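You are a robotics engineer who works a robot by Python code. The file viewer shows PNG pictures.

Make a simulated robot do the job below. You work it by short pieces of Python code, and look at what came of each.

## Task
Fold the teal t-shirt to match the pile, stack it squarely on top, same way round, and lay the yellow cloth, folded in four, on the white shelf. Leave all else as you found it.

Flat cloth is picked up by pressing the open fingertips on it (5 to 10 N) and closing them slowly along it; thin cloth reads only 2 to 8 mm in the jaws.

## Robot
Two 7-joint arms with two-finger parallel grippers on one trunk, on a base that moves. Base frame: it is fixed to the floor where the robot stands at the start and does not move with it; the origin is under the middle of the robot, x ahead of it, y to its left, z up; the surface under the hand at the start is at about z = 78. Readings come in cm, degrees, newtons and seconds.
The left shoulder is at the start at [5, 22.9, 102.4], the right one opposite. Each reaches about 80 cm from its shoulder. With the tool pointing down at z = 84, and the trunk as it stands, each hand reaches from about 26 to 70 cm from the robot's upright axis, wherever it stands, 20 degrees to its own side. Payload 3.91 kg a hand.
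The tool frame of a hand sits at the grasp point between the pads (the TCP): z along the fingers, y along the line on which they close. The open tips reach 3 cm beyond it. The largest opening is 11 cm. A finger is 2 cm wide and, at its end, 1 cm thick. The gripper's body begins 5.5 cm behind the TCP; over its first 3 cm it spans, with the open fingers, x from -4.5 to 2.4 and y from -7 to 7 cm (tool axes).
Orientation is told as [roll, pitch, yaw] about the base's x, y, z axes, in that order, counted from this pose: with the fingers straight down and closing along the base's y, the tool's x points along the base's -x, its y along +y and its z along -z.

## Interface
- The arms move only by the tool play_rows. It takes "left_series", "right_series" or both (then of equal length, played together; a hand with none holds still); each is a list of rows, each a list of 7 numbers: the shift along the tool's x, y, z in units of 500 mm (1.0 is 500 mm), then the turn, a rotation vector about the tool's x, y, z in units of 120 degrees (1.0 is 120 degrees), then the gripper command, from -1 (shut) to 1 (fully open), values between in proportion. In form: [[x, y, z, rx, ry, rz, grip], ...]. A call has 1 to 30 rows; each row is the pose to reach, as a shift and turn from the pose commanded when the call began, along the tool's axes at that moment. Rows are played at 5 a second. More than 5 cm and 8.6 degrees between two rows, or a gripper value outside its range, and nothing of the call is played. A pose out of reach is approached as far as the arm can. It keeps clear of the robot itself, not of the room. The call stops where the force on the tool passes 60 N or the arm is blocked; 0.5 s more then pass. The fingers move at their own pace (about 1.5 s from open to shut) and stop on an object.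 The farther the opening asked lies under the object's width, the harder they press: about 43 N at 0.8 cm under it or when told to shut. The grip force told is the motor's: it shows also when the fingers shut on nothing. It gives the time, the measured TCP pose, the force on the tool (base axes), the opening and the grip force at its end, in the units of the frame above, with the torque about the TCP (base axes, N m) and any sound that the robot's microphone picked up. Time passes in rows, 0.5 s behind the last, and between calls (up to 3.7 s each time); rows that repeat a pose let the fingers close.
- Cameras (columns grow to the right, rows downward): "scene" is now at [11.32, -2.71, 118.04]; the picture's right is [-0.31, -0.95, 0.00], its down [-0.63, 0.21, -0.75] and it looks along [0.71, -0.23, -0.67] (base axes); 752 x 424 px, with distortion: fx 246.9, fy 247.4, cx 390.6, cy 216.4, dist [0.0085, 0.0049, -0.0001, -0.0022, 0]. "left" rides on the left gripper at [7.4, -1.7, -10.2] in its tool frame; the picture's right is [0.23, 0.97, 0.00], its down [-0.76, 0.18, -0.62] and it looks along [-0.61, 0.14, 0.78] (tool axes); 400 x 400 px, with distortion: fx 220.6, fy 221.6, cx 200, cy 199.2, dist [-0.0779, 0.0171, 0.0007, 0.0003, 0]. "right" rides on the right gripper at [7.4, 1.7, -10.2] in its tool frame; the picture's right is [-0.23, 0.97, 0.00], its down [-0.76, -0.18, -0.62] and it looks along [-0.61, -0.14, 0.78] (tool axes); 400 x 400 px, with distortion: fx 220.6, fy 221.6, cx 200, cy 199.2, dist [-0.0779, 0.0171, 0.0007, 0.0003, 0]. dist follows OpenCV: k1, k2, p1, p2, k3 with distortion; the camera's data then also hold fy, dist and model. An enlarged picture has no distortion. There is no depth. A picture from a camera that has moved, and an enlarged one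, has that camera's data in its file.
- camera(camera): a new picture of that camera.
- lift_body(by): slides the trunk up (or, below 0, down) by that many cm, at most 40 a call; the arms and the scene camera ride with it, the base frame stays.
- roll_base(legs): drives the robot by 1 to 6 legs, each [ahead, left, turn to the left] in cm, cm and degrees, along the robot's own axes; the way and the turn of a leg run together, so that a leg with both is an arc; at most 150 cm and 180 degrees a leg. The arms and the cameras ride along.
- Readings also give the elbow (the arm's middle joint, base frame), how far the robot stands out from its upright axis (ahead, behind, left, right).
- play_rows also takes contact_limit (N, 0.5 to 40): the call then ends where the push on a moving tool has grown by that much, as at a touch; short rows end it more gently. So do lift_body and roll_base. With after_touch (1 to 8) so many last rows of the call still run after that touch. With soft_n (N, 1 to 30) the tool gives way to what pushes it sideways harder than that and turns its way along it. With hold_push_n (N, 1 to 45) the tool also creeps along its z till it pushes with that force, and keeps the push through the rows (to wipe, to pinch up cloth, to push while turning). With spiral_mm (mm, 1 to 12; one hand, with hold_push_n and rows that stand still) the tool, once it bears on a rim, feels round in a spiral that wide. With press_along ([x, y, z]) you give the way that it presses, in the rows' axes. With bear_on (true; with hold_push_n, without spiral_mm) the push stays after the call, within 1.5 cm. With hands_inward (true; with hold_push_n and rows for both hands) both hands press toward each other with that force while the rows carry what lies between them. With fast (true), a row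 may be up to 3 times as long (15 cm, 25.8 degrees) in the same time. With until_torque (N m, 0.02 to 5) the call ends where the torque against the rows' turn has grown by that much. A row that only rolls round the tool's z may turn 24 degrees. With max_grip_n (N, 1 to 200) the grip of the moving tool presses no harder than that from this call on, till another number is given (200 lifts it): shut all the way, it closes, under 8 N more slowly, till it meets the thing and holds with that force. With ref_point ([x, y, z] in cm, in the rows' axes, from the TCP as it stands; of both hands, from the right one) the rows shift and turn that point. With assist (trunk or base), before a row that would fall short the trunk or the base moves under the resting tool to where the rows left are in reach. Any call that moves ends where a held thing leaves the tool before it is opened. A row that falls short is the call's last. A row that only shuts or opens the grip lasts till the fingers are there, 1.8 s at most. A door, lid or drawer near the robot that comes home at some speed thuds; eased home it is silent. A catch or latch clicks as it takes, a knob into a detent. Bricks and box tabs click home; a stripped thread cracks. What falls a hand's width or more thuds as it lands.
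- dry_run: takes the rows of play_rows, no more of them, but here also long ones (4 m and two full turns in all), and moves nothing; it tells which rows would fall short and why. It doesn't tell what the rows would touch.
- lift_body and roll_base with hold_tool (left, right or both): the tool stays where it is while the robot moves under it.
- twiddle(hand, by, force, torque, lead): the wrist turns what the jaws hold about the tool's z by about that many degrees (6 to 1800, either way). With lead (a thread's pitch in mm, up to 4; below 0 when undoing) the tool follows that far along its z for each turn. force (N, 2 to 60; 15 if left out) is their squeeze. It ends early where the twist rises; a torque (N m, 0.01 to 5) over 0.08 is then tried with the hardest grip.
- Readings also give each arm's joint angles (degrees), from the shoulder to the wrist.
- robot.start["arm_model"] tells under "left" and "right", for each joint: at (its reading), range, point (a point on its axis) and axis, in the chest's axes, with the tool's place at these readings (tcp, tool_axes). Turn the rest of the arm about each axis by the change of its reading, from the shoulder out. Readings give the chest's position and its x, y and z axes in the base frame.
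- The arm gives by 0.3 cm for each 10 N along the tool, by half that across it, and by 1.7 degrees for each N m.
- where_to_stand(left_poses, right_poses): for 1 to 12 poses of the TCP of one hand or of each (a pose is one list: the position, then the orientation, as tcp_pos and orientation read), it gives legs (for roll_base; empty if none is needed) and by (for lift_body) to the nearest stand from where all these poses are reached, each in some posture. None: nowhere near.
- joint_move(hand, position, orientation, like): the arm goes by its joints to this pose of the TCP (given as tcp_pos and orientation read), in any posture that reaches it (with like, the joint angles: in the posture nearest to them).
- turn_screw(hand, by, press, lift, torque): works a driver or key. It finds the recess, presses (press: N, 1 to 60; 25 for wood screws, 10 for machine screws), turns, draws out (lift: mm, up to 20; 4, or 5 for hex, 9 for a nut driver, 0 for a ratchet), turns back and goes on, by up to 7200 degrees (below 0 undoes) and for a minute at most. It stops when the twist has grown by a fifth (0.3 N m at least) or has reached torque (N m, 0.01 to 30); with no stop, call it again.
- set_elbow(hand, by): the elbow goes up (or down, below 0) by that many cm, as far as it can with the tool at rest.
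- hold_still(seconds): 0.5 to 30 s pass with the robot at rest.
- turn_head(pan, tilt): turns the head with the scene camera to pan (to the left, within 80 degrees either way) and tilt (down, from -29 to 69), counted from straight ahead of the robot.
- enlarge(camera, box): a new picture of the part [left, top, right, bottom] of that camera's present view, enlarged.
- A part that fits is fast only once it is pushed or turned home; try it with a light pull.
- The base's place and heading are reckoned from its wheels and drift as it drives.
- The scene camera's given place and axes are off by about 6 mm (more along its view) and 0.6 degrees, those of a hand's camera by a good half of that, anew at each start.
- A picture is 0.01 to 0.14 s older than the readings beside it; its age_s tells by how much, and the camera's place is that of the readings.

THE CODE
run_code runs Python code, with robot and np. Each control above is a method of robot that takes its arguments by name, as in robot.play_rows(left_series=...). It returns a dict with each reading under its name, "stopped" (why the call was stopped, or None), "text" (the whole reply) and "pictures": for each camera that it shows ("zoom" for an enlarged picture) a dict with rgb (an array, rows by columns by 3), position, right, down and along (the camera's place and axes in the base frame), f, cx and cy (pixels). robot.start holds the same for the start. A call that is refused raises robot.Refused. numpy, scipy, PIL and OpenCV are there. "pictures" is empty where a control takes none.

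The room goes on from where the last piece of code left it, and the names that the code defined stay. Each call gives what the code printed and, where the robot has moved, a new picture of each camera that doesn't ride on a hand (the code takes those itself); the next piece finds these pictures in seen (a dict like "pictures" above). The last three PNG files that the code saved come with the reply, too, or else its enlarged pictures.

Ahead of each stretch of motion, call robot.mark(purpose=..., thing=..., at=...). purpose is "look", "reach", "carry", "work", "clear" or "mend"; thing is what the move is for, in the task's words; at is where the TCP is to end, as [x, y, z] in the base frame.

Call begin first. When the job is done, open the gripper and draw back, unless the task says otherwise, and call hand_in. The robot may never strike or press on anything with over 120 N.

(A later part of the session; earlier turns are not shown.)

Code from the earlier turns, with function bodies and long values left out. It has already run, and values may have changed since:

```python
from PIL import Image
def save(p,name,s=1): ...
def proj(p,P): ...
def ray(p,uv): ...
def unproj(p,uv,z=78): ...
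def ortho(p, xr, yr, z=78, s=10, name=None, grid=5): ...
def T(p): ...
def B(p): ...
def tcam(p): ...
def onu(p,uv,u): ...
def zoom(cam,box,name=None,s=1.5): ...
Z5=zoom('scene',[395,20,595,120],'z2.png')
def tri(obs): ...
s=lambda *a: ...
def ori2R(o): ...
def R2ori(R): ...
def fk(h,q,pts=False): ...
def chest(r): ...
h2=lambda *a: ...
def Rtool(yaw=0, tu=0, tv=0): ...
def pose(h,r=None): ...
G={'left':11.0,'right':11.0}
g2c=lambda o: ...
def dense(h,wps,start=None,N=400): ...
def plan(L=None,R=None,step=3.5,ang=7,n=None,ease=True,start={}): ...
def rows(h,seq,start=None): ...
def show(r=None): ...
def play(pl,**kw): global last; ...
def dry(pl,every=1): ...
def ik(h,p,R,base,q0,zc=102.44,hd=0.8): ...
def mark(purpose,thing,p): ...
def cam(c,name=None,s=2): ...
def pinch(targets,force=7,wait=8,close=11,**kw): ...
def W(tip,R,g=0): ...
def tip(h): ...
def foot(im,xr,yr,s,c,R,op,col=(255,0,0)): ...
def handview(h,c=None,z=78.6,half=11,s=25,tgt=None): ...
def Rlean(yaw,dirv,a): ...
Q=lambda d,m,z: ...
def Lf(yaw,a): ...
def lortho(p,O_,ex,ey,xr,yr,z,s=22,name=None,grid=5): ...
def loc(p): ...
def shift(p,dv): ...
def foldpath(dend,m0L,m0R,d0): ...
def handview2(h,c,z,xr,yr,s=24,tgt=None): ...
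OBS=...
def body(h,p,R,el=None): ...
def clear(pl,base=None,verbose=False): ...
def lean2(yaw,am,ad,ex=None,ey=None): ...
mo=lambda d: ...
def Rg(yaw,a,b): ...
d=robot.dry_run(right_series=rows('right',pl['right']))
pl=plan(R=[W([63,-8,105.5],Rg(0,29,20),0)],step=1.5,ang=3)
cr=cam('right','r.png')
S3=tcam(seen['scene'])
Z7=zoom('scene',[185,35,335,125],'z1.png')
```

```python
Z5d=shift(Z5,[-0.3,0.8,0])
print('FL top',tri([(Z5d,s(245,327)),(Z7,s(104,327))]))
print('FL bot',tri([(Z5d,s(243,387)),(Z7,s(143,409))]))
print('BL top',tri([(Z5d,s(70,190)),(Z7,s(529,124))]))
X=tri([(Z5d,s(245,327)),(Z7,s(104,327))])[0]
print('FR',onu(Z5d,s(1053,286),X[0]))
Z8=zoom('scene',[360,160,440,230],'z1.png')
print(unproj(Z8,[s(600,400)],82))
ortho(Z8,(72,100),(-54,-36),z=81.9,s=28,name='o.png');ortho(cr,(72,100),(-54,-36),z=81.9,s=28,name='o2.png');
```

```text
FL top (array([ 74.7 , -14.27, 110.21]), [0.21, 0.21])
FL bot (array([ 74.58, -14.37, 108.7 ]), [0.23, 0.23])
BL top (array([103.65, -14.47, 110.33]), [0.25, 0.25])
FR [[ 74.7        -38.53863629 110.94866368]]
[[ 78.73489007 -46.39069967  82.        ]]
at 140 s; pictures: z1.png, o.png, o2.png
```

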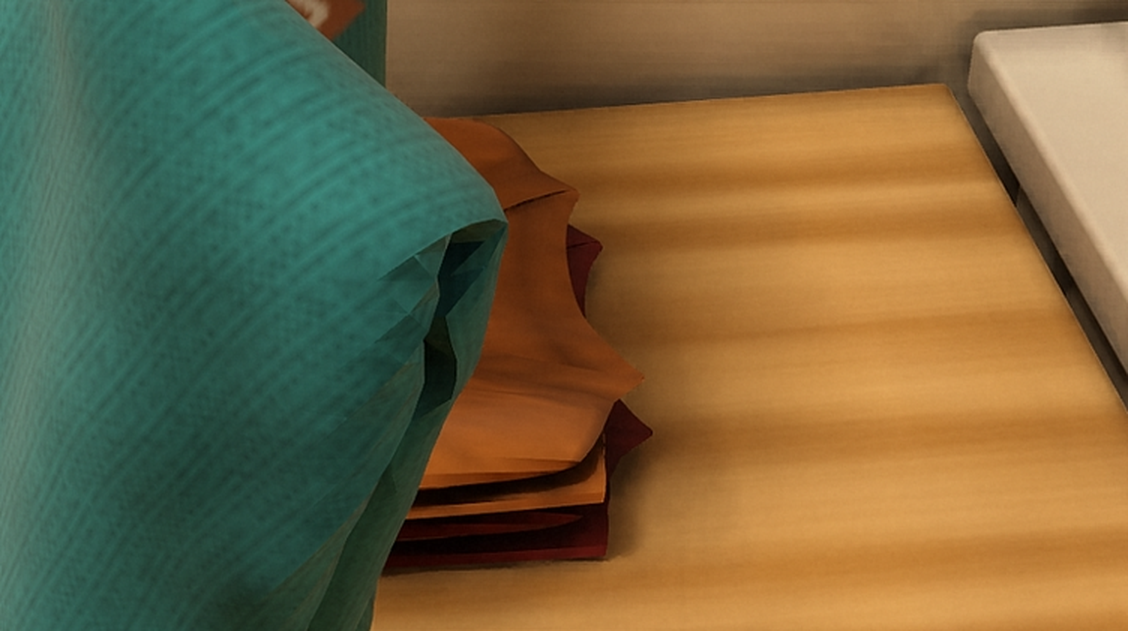

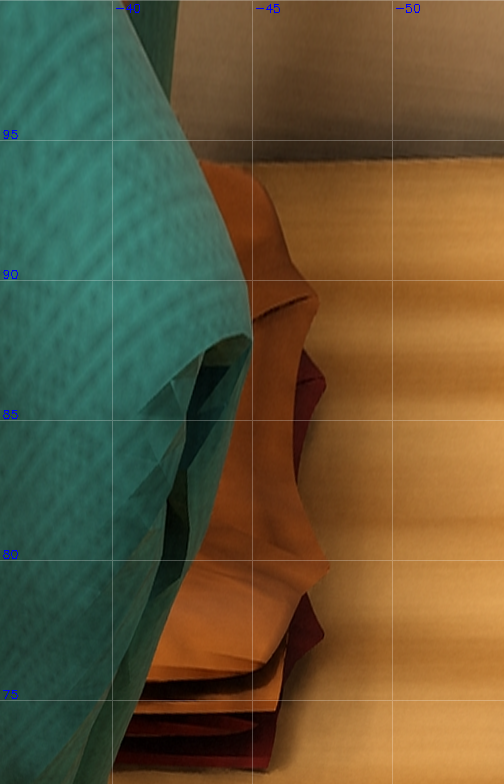

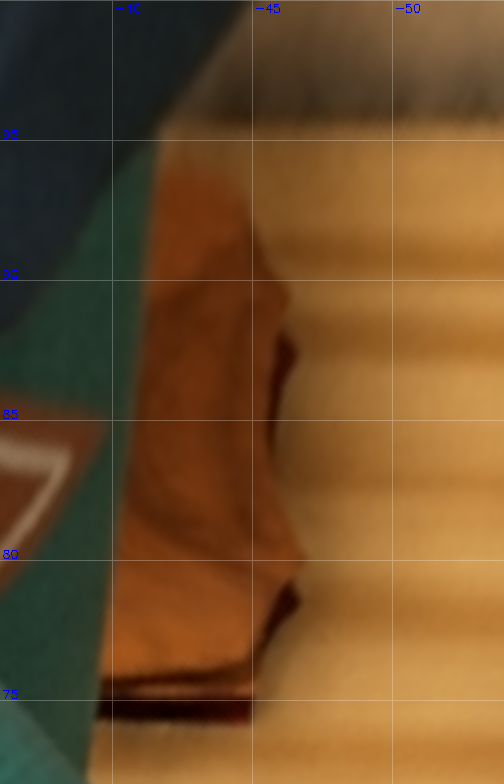

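```python
OBS['shelf']=(np.array([74.5,-38.6,108.6]),np.array([104,-13.5,111]))
OBS['br1']=(np.array([88,-19,102.5]),np.array([104,-16,109]));OBS['br2']=(np.array([88,-36.5,102.5]),np.array([104,-33.5,109]))
OBS['wtab']=(np.array([49,-130,60]),np.array([102,-63,81]));OBS['tray']=(np.array([82,-110,80]),np.array([102,-70,87]));OBS['pile']=(np.array([76,-47,78]),np.array([95,-24.5,84.5]))
plA=plan(R=[W([66,-46,105.5],Rg(0,33,20),0),W([76,-53,104.5],Rg(0,39,20),0),W([85.7,-53.5,102.3],Rg(0,43,20),0)],step=2.0,ang=4)
st={'right':plA['right'][-1][:2]}
plB=plan(R=[W([85.7,-48,100.5],Rg(0,45,20),0),W([85.7,-42.5,96.5],Rg(0,45,20),0),W([85.7,-36,90],Rg(0,42,20),0),W([85.7,-32,86.5],Rg(0,39,20),0)],step=1.8,ang=4,start=st)
print(len(plA['right']),len(plB['right']))
clear(plA);clear(plB)
d=robot.dry_run(right_series=rows('right',(plA['right']+plB['right'])[::-1][::2][::-1]));print(d['text'])
```

```text
19 18
right ikerr 0.0 {} q [ 106.   38.  -90.   58.  -55.   69. -152.] el [ 51. -76. 109.]
right ikerr 0.0 {'shelf': (3.5, 13), 'br2': (1.4, 13), 'pile': (3.2, 17)} q [  94.   16.  -97.   61.  -71.   45. -132.] el [ 56. -65. 104.]
every row is in reach
at 140 s; pictures: scene
```

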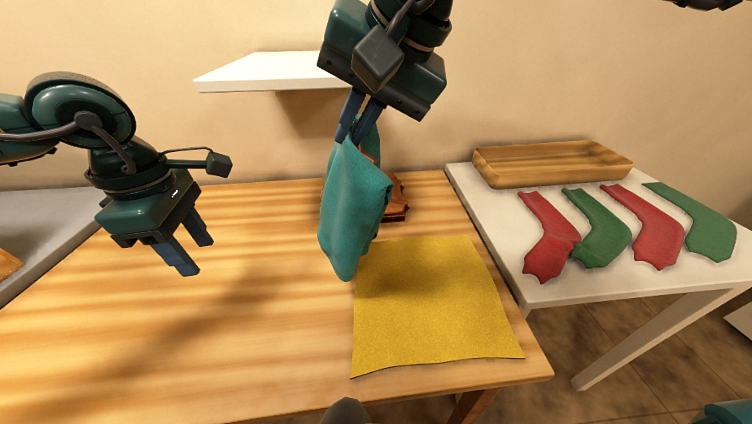

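```python
mark('carry','teal t-shirt',plB['right'][-1][0]);play(plA)
cr=cam('right','r.png');Zs=zoom('scene',[310,80,490,250],'z1.png')
```

```text
t 144.5 stopped None
left p [ 61.77 -10.73  91.94] z [ 0.  0. -1.] y [-1.   -0.09 -0.  ] F [ 0.2  0.5 -0.4] open 5.03 gf 0.0 elb [ 41.  11. 110.] q [115.3, 55.8, -105.6, 109.8, -75.2, 90.7, -33.9]
right p [ 84.62 -55.37 104.33] z [ 0.35  0.64 -0.69] y [0.   0.73 0.68] F [-0.6  0.2 -1. ] open 0.68 gf 8.7 elb [ 51. -77. 109.] q [105.2, 38.3, -88.5, 58.3, -55.8, 69.2, -151.3]
chest [ 20.  -36.7 102.5] [9.51, -40.72, -13.9]
["right joints allow a turn about the tool's z of: [340.0, -20.0]"]
at 145 s; pictures: scene, r.png, z1.png
```

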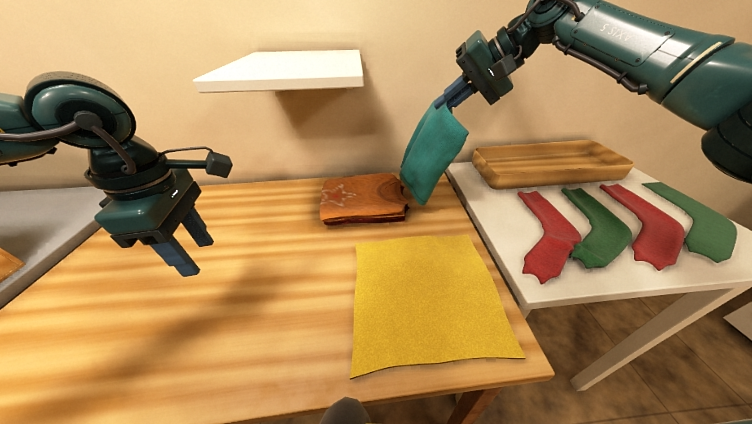

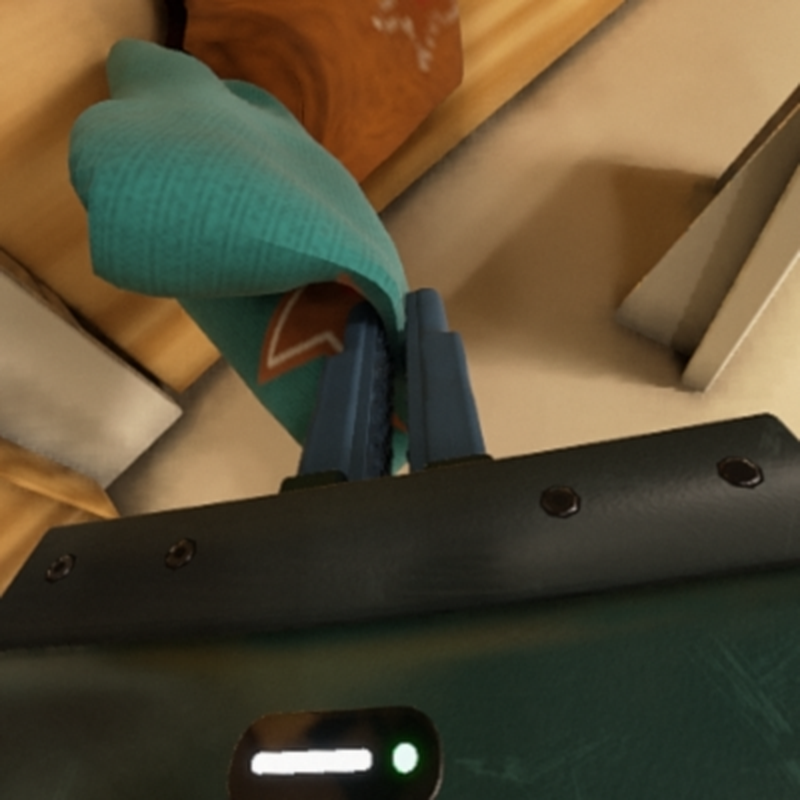

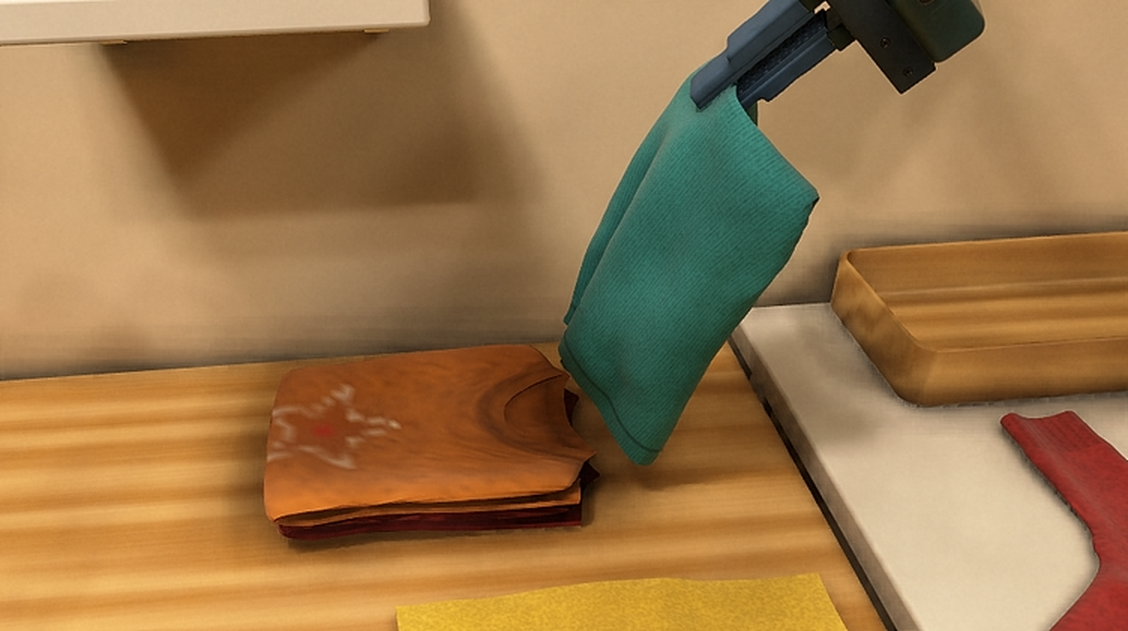

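```python
play({'right':plB['right'][:11]})
print(tip('right'))
cr=cam('right','r.png');Zs=zoom('scene',[310,100,470,250],'z1.png')
```

```text
t 150.3 stopped None
left p [ 61.76 -10.73  91.95] z [ 0.  0. -1.] y [-1.   -0.09 -0.  ] F [ 0.1  0.2 -0.4] open 5.03 gf 0.0 elb [ 41.  11. 110.] q [115.3, 55.8, -105.6, 109.9, -75.2, 90.6, -33.9]
right p [ 84.65 -41.22  95.43] z [ 0.34  0.65 -0.68] y [-0.    0.72  0.69] F [-0.7 -0.1 -0.3] open 0.68 gf 8.6 elb [ 54. -71. 106.] q [98.0, 27.3, -93.3, 65.9, -62.2, 50.4, -139.3]
chest [ 20.  -36.7 102.5] [9.51, -40.72, -13.9]
["right joints allow a turn about the tool's z of: [340.0, -30.0]"]
[ 85.66034424 -39.26189561  93.39152032]
at 151 s; pictures: scene, r.png, z1.png
```

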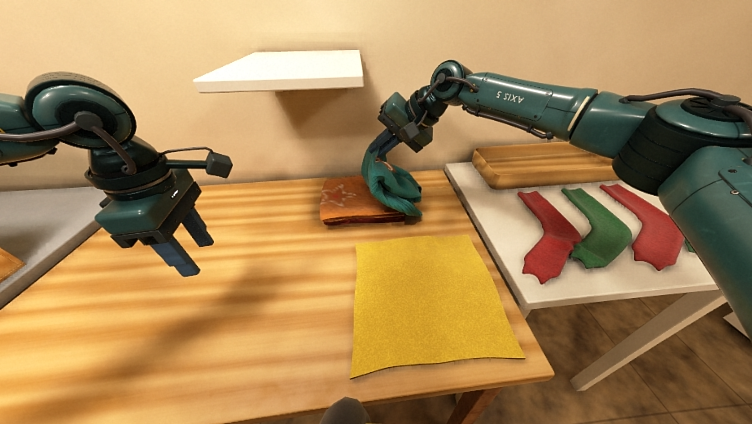

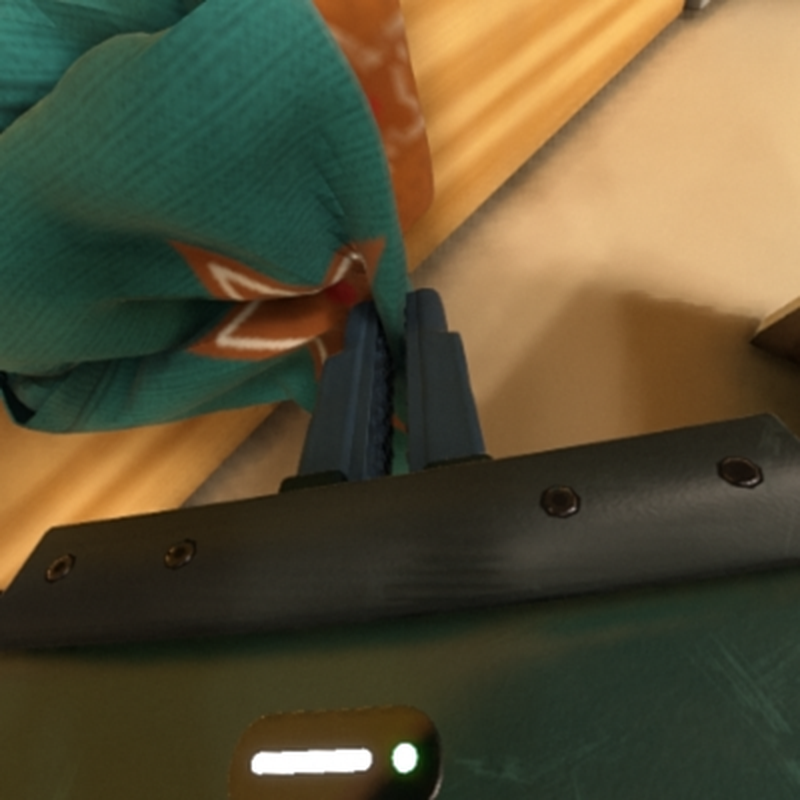

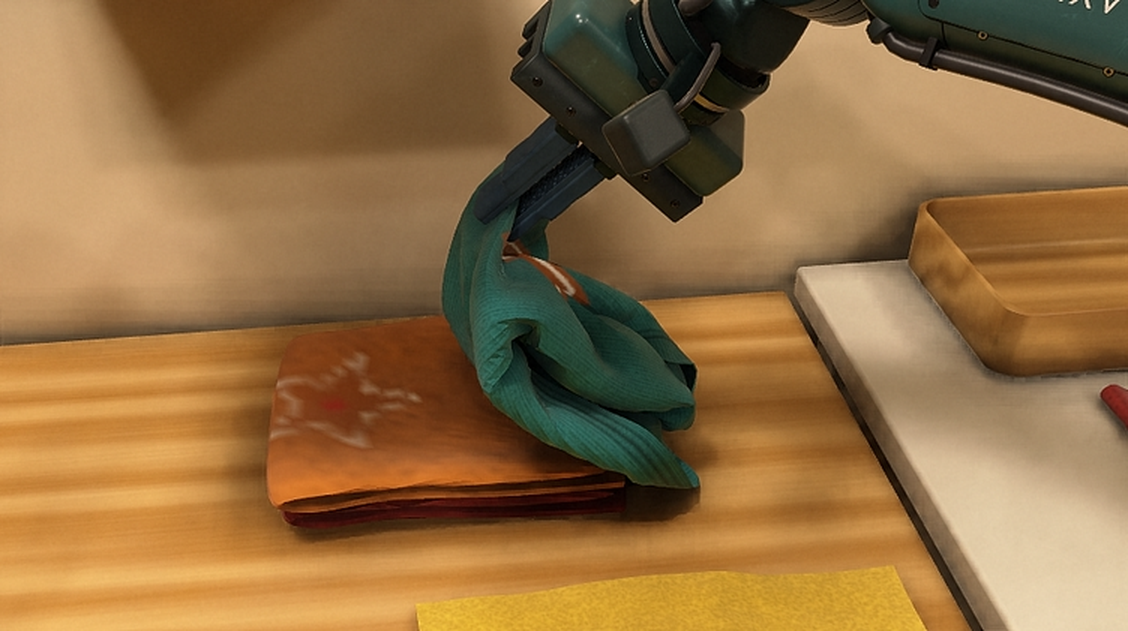

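```python
pl=plan(R=[W([85.7,-34.5,90],Rg(0,41,20),0),W([85.7,-29,86.8],Rg(0,37,20),0)],step=1.6,ang=4)
OBS['br2']=(np.array([92,-36.5,102.5]),np.array([104,-33.5,109]));OBS['br2a']=(np.array([84,-36.5,106]),np.array([92,-33.5,109]))
clear(pl)
```

```text
right ikerr 0.0 {'shelf': (0.9, 9), 'br2': (4.2, 9), 'pile': (3.8, 9), 'br2a': (1.1, 5)} q [  96.   10. -100.   56.  -69.   45. -131.] el [ 56. -62. 105.]
at 151 s; pictures: none, as the robot has not moved
```

```python
pl=plan(R=[W([85.7,-34.5,89.3],Rg(0,46,20),0),W([85.7,-29,86.5],Rg(0,46,20),0)],step=1.6,ang=4)
clear(pl);play(pl);print(tip('right'))
cr=cam('right','r.png');Zs=zoom('scene',[295,115,445,245],'z1.png')
```

```text
right ikerr 0.0 {'shelf': (4.1, 1), 'br2': (5.1, 3), 'pile': (1.9, 9), 'br2a': (3.0, 6)} q [  91.   14.  -96.   60.  -66.   39. -135.] el [ 56. -64. 103.]
t 153.0 stopped None
left p [ 61.76 -10.73  91.95] z [ 0.  0. -1.] y [-1.   -0.09 -0.  ] F [ 0.2  0.1 -0.2] open 5.03 gf 0.1 elb [ 41.  11. 110.] q [115.2, 55.8, -105.6, 109.9, -75.3, 90.5, -33.9]
right p [ 84.73 -31.13  88.42] z [ 0.34  0.68 -0.65] y [-0.    0.7   0.72] F [-0.5 -0.4 -0.2] open 0.68 gf 8.5 elb [ 56. -64. 103.] q [91.4, 13.9, -96.4, 59.3, -65.7, 39.3, -135.3]
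chest [ 20.  -36.8 102.6] [9.51, -40.72, -13.9]
["right joints allow a turn about the tool's z of: [350.0, -40.0]"]
[ 85.74812035 -29.09857839  86.45924343]
at 154 s; pictures: scene, r.png, z1.png
```

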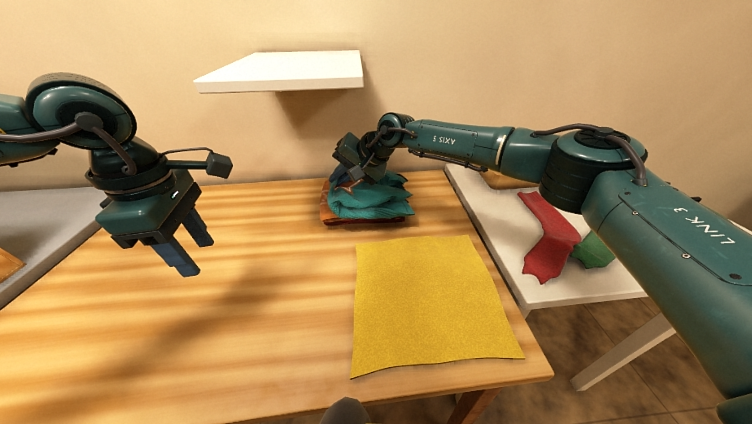

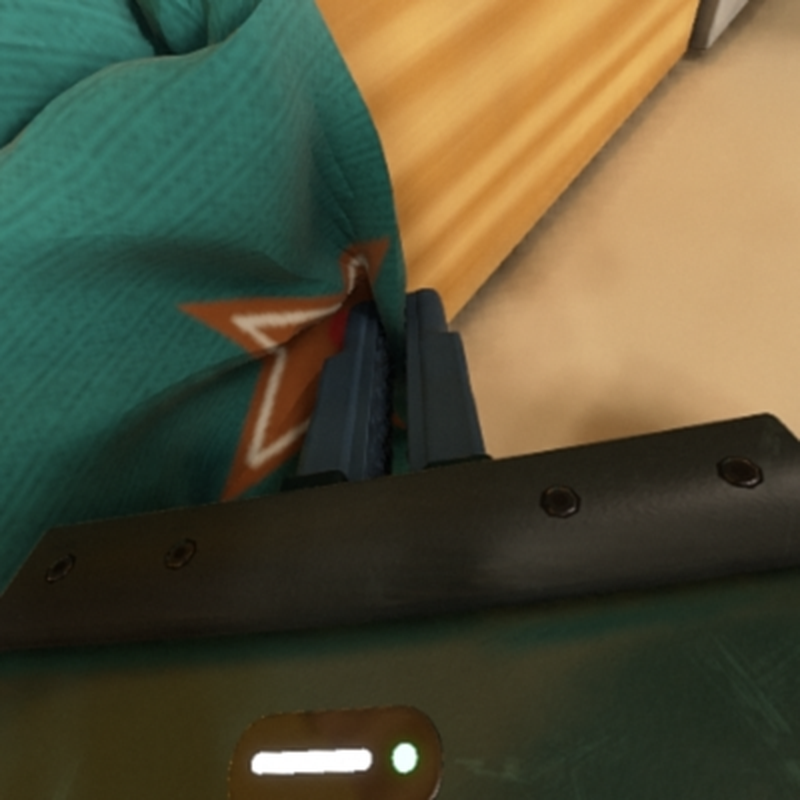

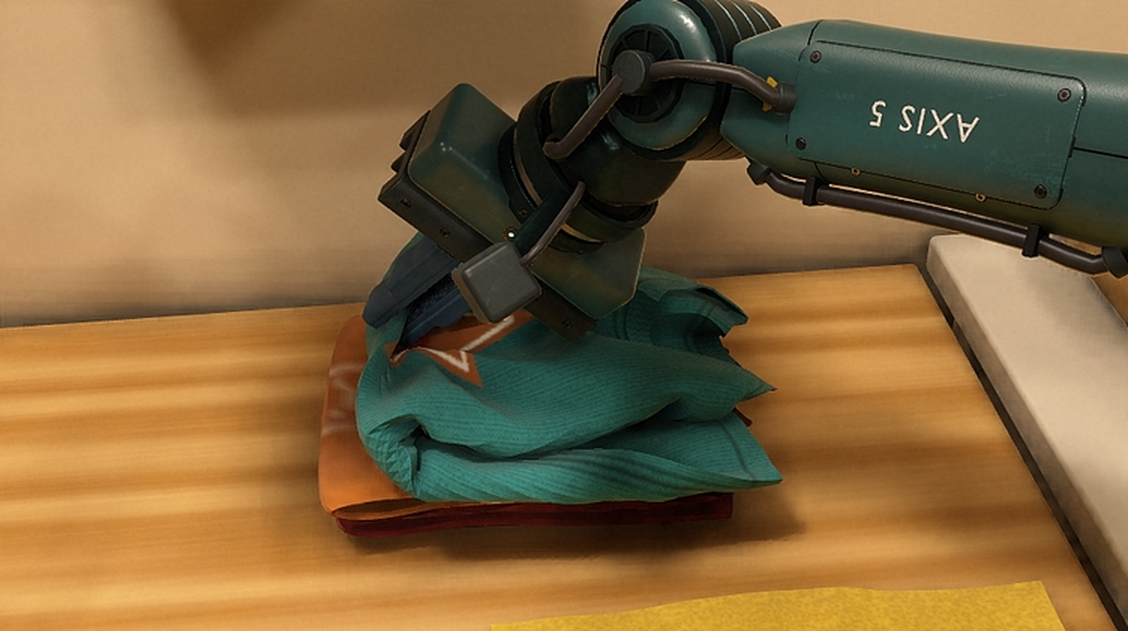

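```python
for nm,uv,zs in(('hem corner',s(781,481),(82,83)),('near neck',s(777,389),(83,84.5,86)),('far neck',s(747,320),(83,84.5,86)),('near edge',s(520,502),(82,82.7)),('fold near',s(360,440),(83,84)),('pile neck hidden red',s(752,422),(80,))):
    print(nm,[unproj(Zs,uv,z)[0].round(1).tolist() for z in zs])
print('star arm',tri([(Zs,s(483,388)),(cr,h2(181,305))]))
print('star leg',tri([(Zs,s(384,346)),(cr,h2(390,238))]))
ortho(Zs,(70,104),(-54,-20),z=83,s=26,name='o.png');
```

```text
hem corner [[74.9, -48.3, 82.0], [73.7, -48.0, 83.0]]
near neck [[81.0, -49.2, 83.0], [78.9, -48.7, 84.5], [76.8, -48.2, 86.0]]
far neck [[87.6, -48.8, 83.0], [85.3, -48.3, 84.5], [82.9, -47.9, 86.0]]
near edge [[74.8, -35.9, 82.0], [73.9, -36.0, 82.7]]
fold near [[79.1, -28.4, 83.0], [77.7, -28.7, 84.0]]
pile neck hidden red [[82.3, -48.3, 80.0]]
star arm (array([ 80.61, -34.1 ,  84.57]), [0.39, 0.39])
star leg (array([ 80.25, -30.04,  87.89]), [0.38, 0.38])
at 154 s; pictures: o.png
```

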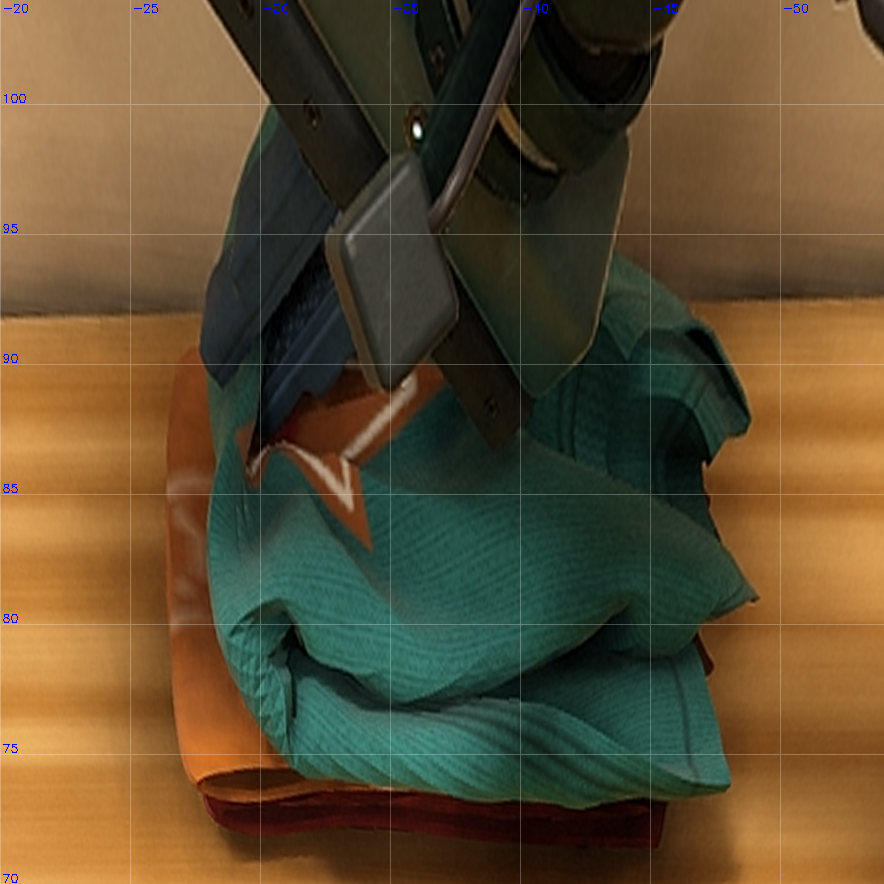

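```python
pl1=plan(R=[W([86.6,-27.3,85.9],Rg(0,47,20),0)],n=4)
st={'right':pl1['right'][-1][:2]}
pl2=plan(R=[W([86.6,-26.1,87.0],Rg(0,48,20),4),W([86.6,-22.5,87.0],Rg(0,49,21),4),W([83,-20.5,88.5],Rg(0,49,26),4)],step=1.2,start=st)
G0=dict(G);G.update(right=4);st={'right':pl2['right'][-1][:2]}
pl3=plan(R=[W([74,-22,90],Rg(0,42,28),4),W([64,-36,93],Rg(-10,20,20),4)],step=3.5,start=st);G.update(G0)
pl={'right':pl1['right']+pl2['right']+pl3['right']};print(len(pl1['right']),len(pl2['right']),len(pl['right']))
clear(pl)
lp,lR=pose('left');print(min(min(np.linalg.norm(x-y)-r1-r2 for x,r1 in body('left',lp,lR) for y,r2 in body('right',b[0],b[1])) for b in pl['right']))
d=robot.dry_run(right_series=rows('right',pl['right'][::-1][::2][::-1]));print(d['text'])
```

```text
4 12 26
right ikerr 0.0 {'shelf': (2.1, 15), 'br1': (6.2, 13), 'br2': (4.6, 7), 'table': (7.6, 3), 'pile': (1.2, 3), 'br2a': (2.7, 9)} q [ 132.   23. -116.  115.  -81.   52.  -76.] el [ 48. -69. 122.]
1.9286466975400014
every row is in reach
at 156 s; pictures: scene
```

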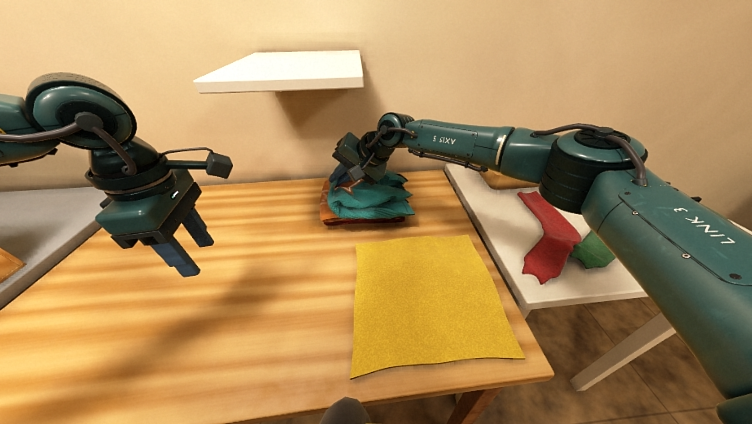

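```python
st={'right':pl1['right'][-1][:2]}
pl2=plan(R=[W([86.6,-26.1,87.0],Rg(0,48,20),4),W([86.6,-22.8,86.9],Rg(0,50,21),4)],step=1.2,start=st)
G0=dict(G);G.update(right=4);st={'right':pl2['right'][-1][:2]}
pl3=plan(R=[W([84.5,-23.5,89.3],Rg(0,53,27),4),W([78,-36,91.5],Rg(0,50,25),4),W([71,-53,97],Rg(5,25,15),4)],step=3.2,start=st);G.update(G0)
pl={'right':pl1['right']+pl2['right']+pl3['right']};print(len(pl['right']))
clear(pl)
print(min(min(np.linalg.norm(x-y)-r1-r2 for x,r1 in body('left',lp,lR) for y,r2 in body('right',b[0],b[1])) for b in pl['right']))
d=robot.dry_run(right_series=rows('right',pl['right']));print(d['text'])
```

```text
26
right ikerr 0.0 {'shelf': (2.1, 14), 'br1': (7.8, 11), 'br2': (4.6, 7), 'table': (7.6, 3), 'pile': (1.2, 3), 'br2a': (3.1, 11)} q [ 120.   52. -106.   98.  -62.   68. -137.] el [ 44. -82. 112.]
9.42009996219938
every row is in reach
at 156 s; pictures: scene
```

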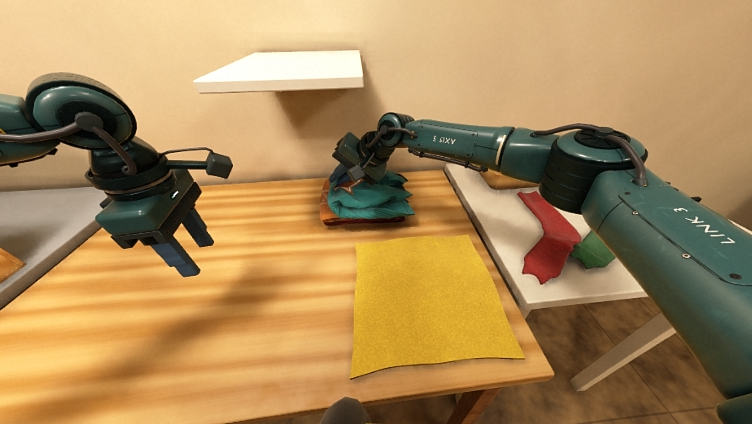

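```python
mark('carry','teal t-shirt',pl1['right'][-1][0]);play(pl1)
mark('clear','teal t-shirt',pl3['right'][-1][0]);play({'right':pl2['right']+pl3['right']})
cr=cam('right','r.png');Zs=zoom('scene',[300,150,430,240],'z1.png')
ortho(Zs,(70,104),(-54,-20),z=83.5,s=26,name='o.png');
```

```text
t 157.1 stopped None
left p [ 61.76 -10.72  91.95] z [ 0.  0. -1.] y [-1.   -0.09 -0.  ] F [ 0.2  0.4 -0.3] open 5.03 gf 0.1 elb [ 41.  11. 110.] q [115.2, 55.8, -105.6, 109.9, -75.3, 90.5, -33.9]
right p [ 85.6  -29.29  87.85] z [ 0.35  0.68 -0.64] y [0.   0.68 0.73] F [-0.8 -0.   0. ] open 0.68 gf 8.1 elb [ 56. -62. 102.] q [89.8, 9.8, -95.3, 53.8, -65.1, 39.0, -137.0]
chest [ 20.  -36.7 102.6] [9.51, -40.72, -13.9]
["right joints allow a turn about the tool's z of: [350.0, -30.0]"]
t 162.2 stopped None
left p [ 61.76 -10.72  91.94] z [ 0.  0. -1.] y [-1.   -0.09 -0.  ] F [ 0.3  0.2 -0.1] open 5.03 gf 0.0 elb [ 41.  11. 110.] q [115.1, 55.8, -105.4, 109.9, -75.3, 90.7, -33.8]
right p [ 70.41 -54.33  99.65] z [ 0.22  0.43 -0.88] y [-0.08  0.9   0.42] F [-0.3  0.2 -0.2] open 4.04 gf 0.0 elb [ 44. -82. 113.] q [121.3, 52.0, -107.0, 97.8, -61.2, 68.2, -137.5]
chest [ 20.  -36.7 102.5] [9.51, -40.72, -13.9]
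["right joints allow a turn about the tool's z of: [330.0, -30.0]"]
at 162 s; pictures: scene, r.png, z1.png, o.png
```

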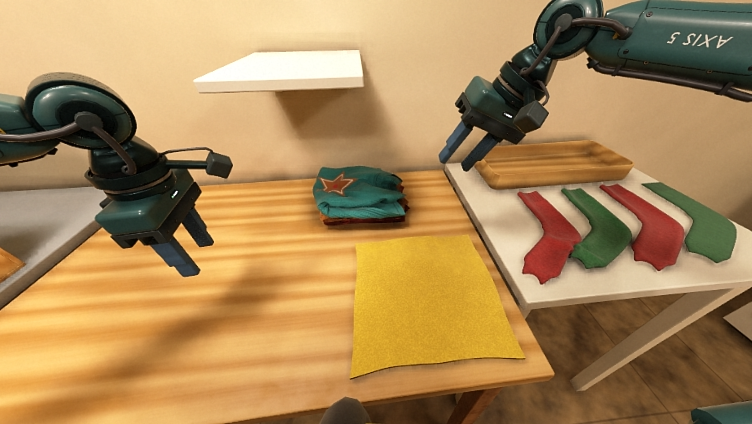

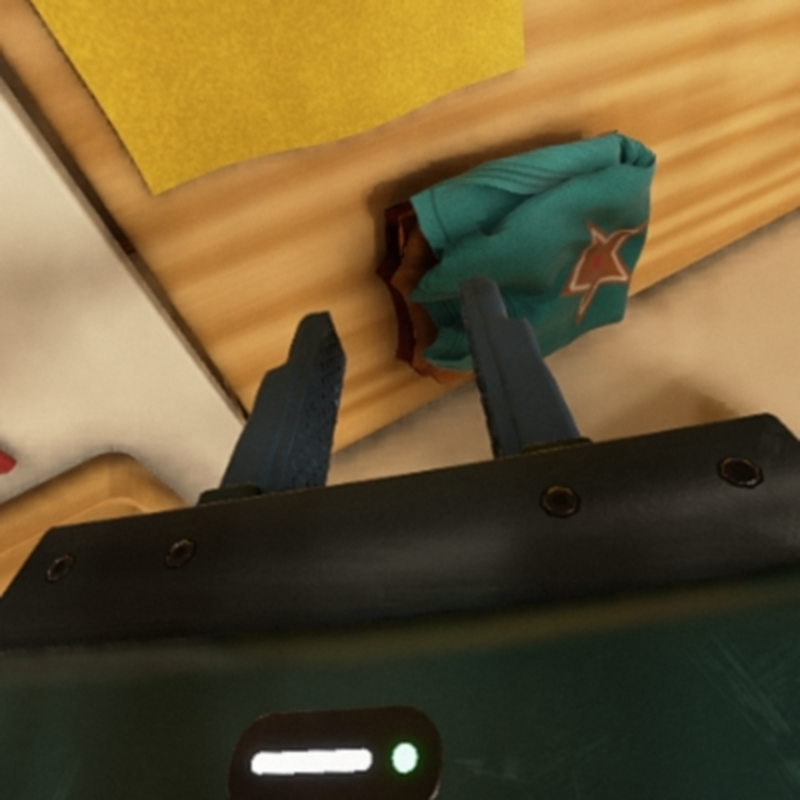

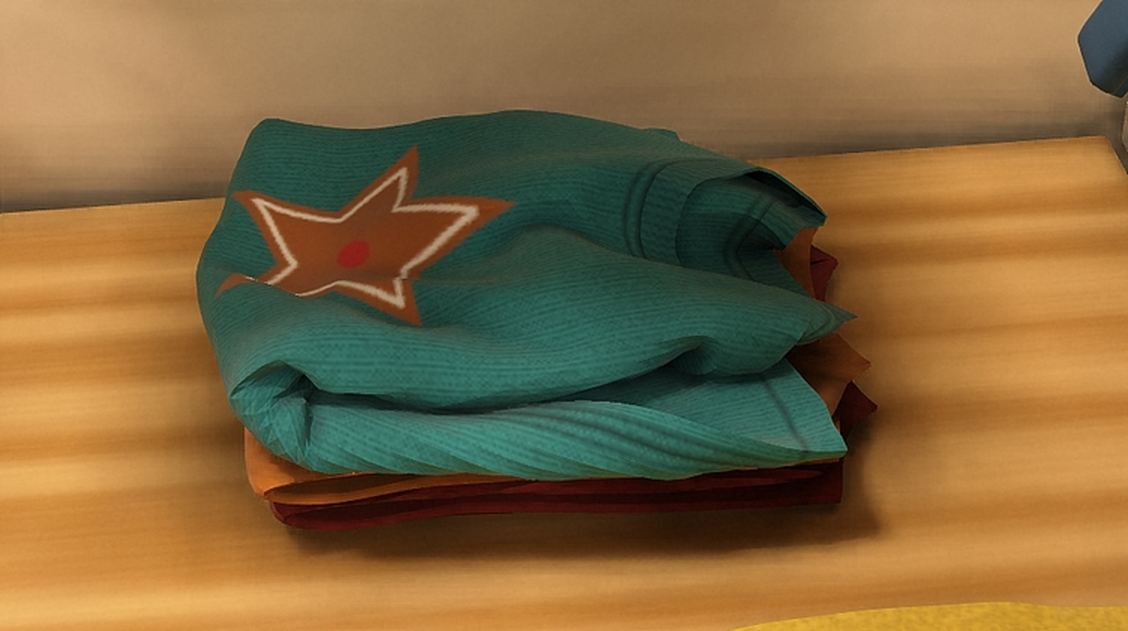

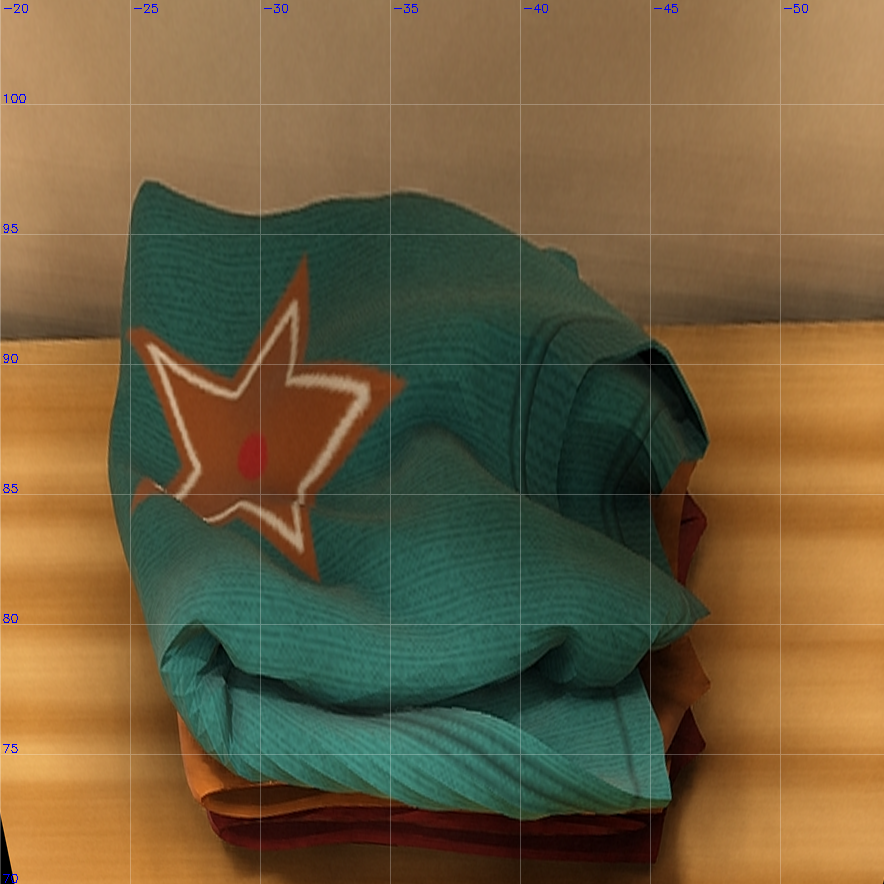

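```python
Zr=zoom('right',[180,50,340,210],'z2.png',2.5)
save(Zs,'z1.png',1.5)
```

```text
at 162 s; pictures: z2.png, z1.png
```

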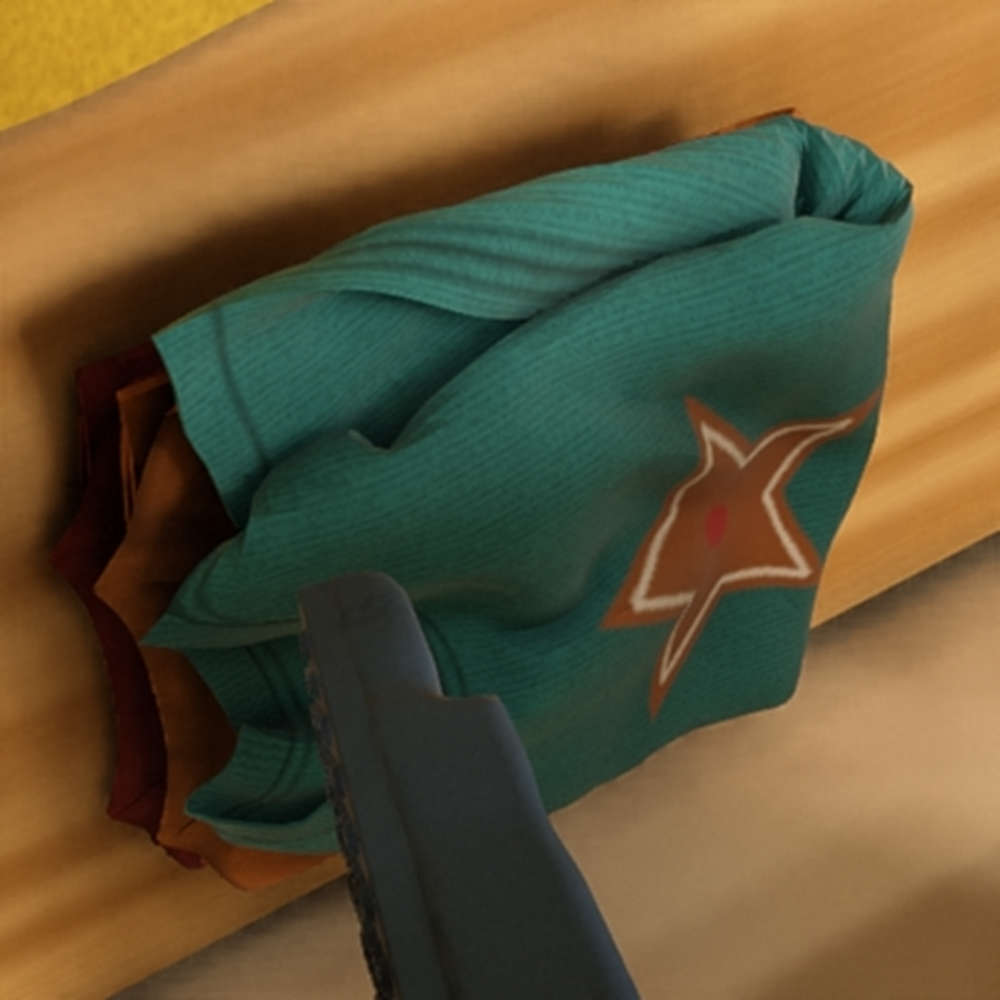

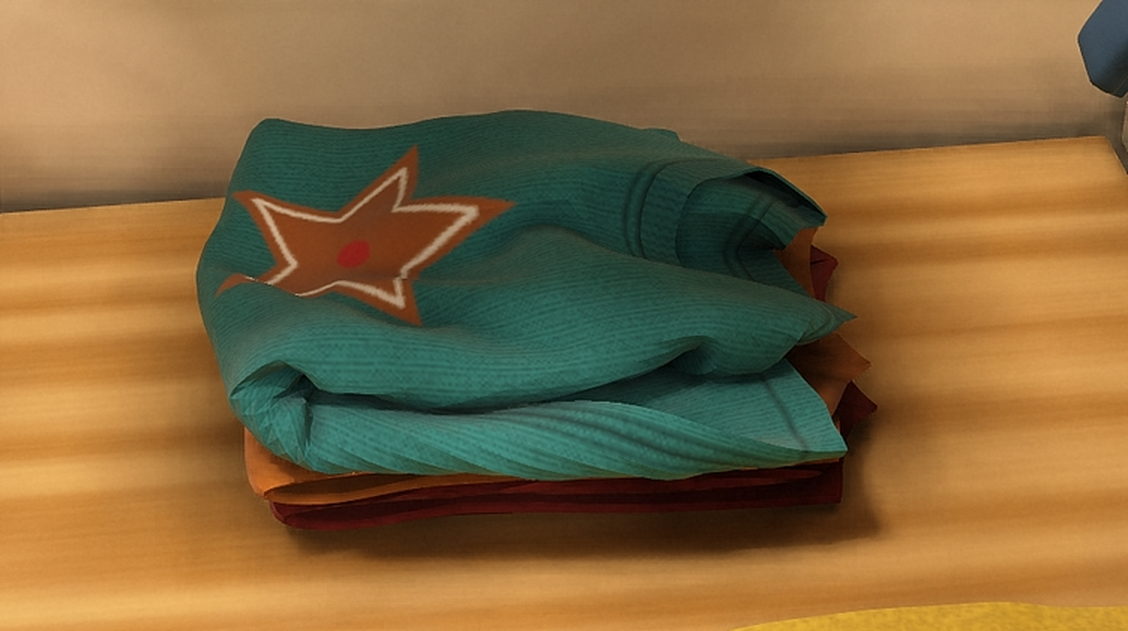

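```python
q=lambda *a:np.array(a)/2.5
Zs_=shift(Zs,[0.7,0.8,0])
M=[('pile neck near',s(871,366),q(95,592)),('red neck near',s(877,408),q(50,560)),('red neck far',s(837,263),q(107,812)),('red corner',s(843,503),q(78,368)),('pile fold corner',s(266,497),q(795,110)),
('hem corner',s(847,452),q(155,336)),('near neck',s(857,316),q(141,643)),('far neck',s(827,220),q(186,812)),('dot',s(352,253),q(716,525)),('star top',s(515,203),q(602,627)),('star far arm',s(416,146),q(652,718)),('star near arm',s(418,324),q(688,396)),('star far leg',s(234,193),q(820,590)),('star near leg',s(215,295),q(880,394)),('far fold corner',s(264,120),q(795,698)),('near fold corner',s(230,398),q(912,187)),('kink',s(700,341),q(388,448))]
for nm,a,b in M: print(nm,tri([(Zs_,a),(Zr,b)]))
```

```text
pile neck near (array([ 81.13, -47.16,  81.24]), [0.05, 0.05])
red neck near (array([ 81.11, -47.49,  79.3 ]), [0.08, 0.08])
red neck far (array([ 90.8 , -47.52,  79.25]), [0.03, 0.03])
red corner (array([ 76.69, -45.54,  78.78]), [0.06, 0.06])
pile fold corner (array([ 75.74, -26.53,  81.97]), [0.1, 0.1])
hem corner (array([ 74.53, -45.21,  82.81]), [0.12, 0.12])
near neck (array([ 82.03, -46.75,  82.78]), [0.08, 0.08])
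far neck (array([ 87.98, -46.52,  83.19]), [0.04, 0.04])
dot (array([ 85.31, -29.13,  84.76]), [0.05, 0.05])
star top (array([ 84.87, -35.  ,  86.66]), [0.06, 0.06])
star far arm (array([ 90.81, -31.33,  85.82]), [0.1, 0.1])
star near arm (array([ 80.21, -31.63,  85.05]), [0.01, 0.01])
star far leg (array([ 89.18, -24.71,  85.42]), [0.26, 0.26])
star near leg (array([ 82.53, -24.79,  85.4 ]), [0.21, 0.21])
far fold corner (array([ 92.48, -25.68,  86.48]), [0.21, 0.21])
near fold corner (array([ 76.8 , -25.89,  85.29]), [0.17, 0.17])
kink (array([ 77.93, -40.82,  85.1 ]), [0.12, 0.12])
at 162 s; pictures: none, as the robot has not moved
```

```python
def Rs(a,b=0,yaw=-90): return Rtool(yaw,a,b)
OBS['pile']=(np.array([76,-47,78]),np.array([95,-24.5,83.5]))
pl1=plan(R=[W([79,-47,93],Rs(28,8,-50),5),W([84.3,-39.3,88.6],Rs(33,1),5.5)],step=3,ang=7)
st={'right':pl1['right'][-1][:2]};G0=dict(G);G.update(right=5.5)
pl2=plan(R=[W([84.4,-39,86],Rs(33,1),6.3),W([84.6,-39,84.0],Rs(33,1),8.5),W([84.9,-39,83.9],Rs(33,1),11)],step=0.7,start=st,n=12);G.update(G0)
clear(pl1);clear(pl2)
d=robot.dry_run(right_series=rows('right',pl1['right']+pl2['right']));print(d['text'])
```

```text
right ikerr 0.0 {'shelf': (1.3, 13), 'br2': (4.7, 15), 'br2a': (1.4, 15)} q [ 101.   10. -112.   37.  -37.   73.  -71.] el [ 56. -62. 108.]
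right ikerr 0.0 {'shelf': (1.7, 0), 'br2': (4.4, 11), 'pile': (5.0, 11), 'br2a': (1.4, 0)} q [  95.    9. -108.   33.  -42.   72.  -73.] el [ 56. -61. 104.]
every row is in reach
at 162 s; pictures: scene
```

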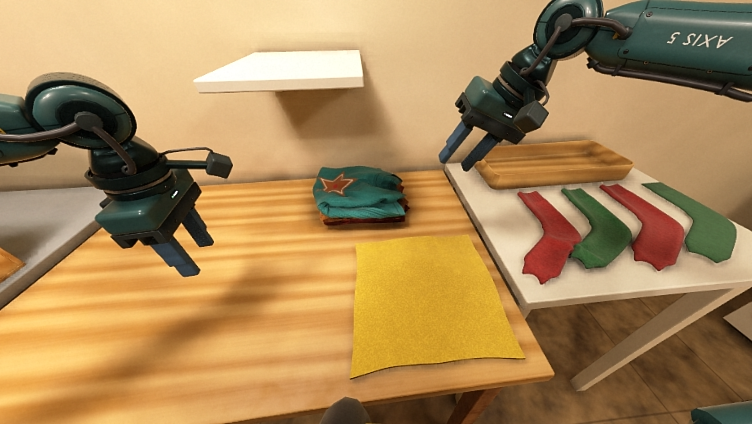

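```python
pl1=plan(R=[W([78,-49,92.5],Rs(40,8,-50),5),W([84.3,-39.5,88.4],Rs(47,1),5.5)],step=3,ang=7)
clear(pl1)
d=robot.dry_run(right_series=rows('right',pl1['right']));print(d['text'])
if 'every row' in d['text']:
    mark('mend','teal t-shirt',pl1['right'][-1][0]);play(pl1)
    cr=cam('right','r.png');Zs=zoom('scene',[300,130,450,240],'z1.png')
    im=ortho(cr,(72,98),(-52,-22),z=86,s=26);foot(im,(72,98),(-52,-22),26,tip('right'),pose('right')[1],5.5);Image.fromarray(im).save('o.png')
```

```text
right ikerr 0.0 {'shelf': (4.8, 16), 'br2': (7.5, 16), 'pile': (7.5, 16), 'br2a': (5.6, 16)} q [  97.   16. -109.   40.  -27.   69.  -78.] el [ 56. -66. 106.]
every row is in reach
t 166.1 stopped None
left p [ 61.76 -10.74  91.95] z [ 0.  0. -1.] y [-1.   -0.09 -0.  ] F [-0.   0.4 -0.4] open 5.03 gf 0.1 elb [ 41.  11. 110.] q [115.2, 55.8, -105.4, 109.8, -75.3, 90.7, -33.9]
right p [ 84.21 -41.69  90.44] z [ 0.01  0.74 -0.68] y [1.   0.   0.02] F [-0.5  0.1  0.3] open 5.33 gf 0.0 elb [ 56. -66. 106.] q [96.9, 16.5, -108.0, 40.4, -27.5, 68.8, -78.2]
chest [ 20.  -36.8 102.4] [9.51, -40.72, -13.9]
["right joints allow a turn about the tool's z of: [260.0, -100.0]"]
at 166 s; pictures: scene, r.png, z1.png, o.png
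```

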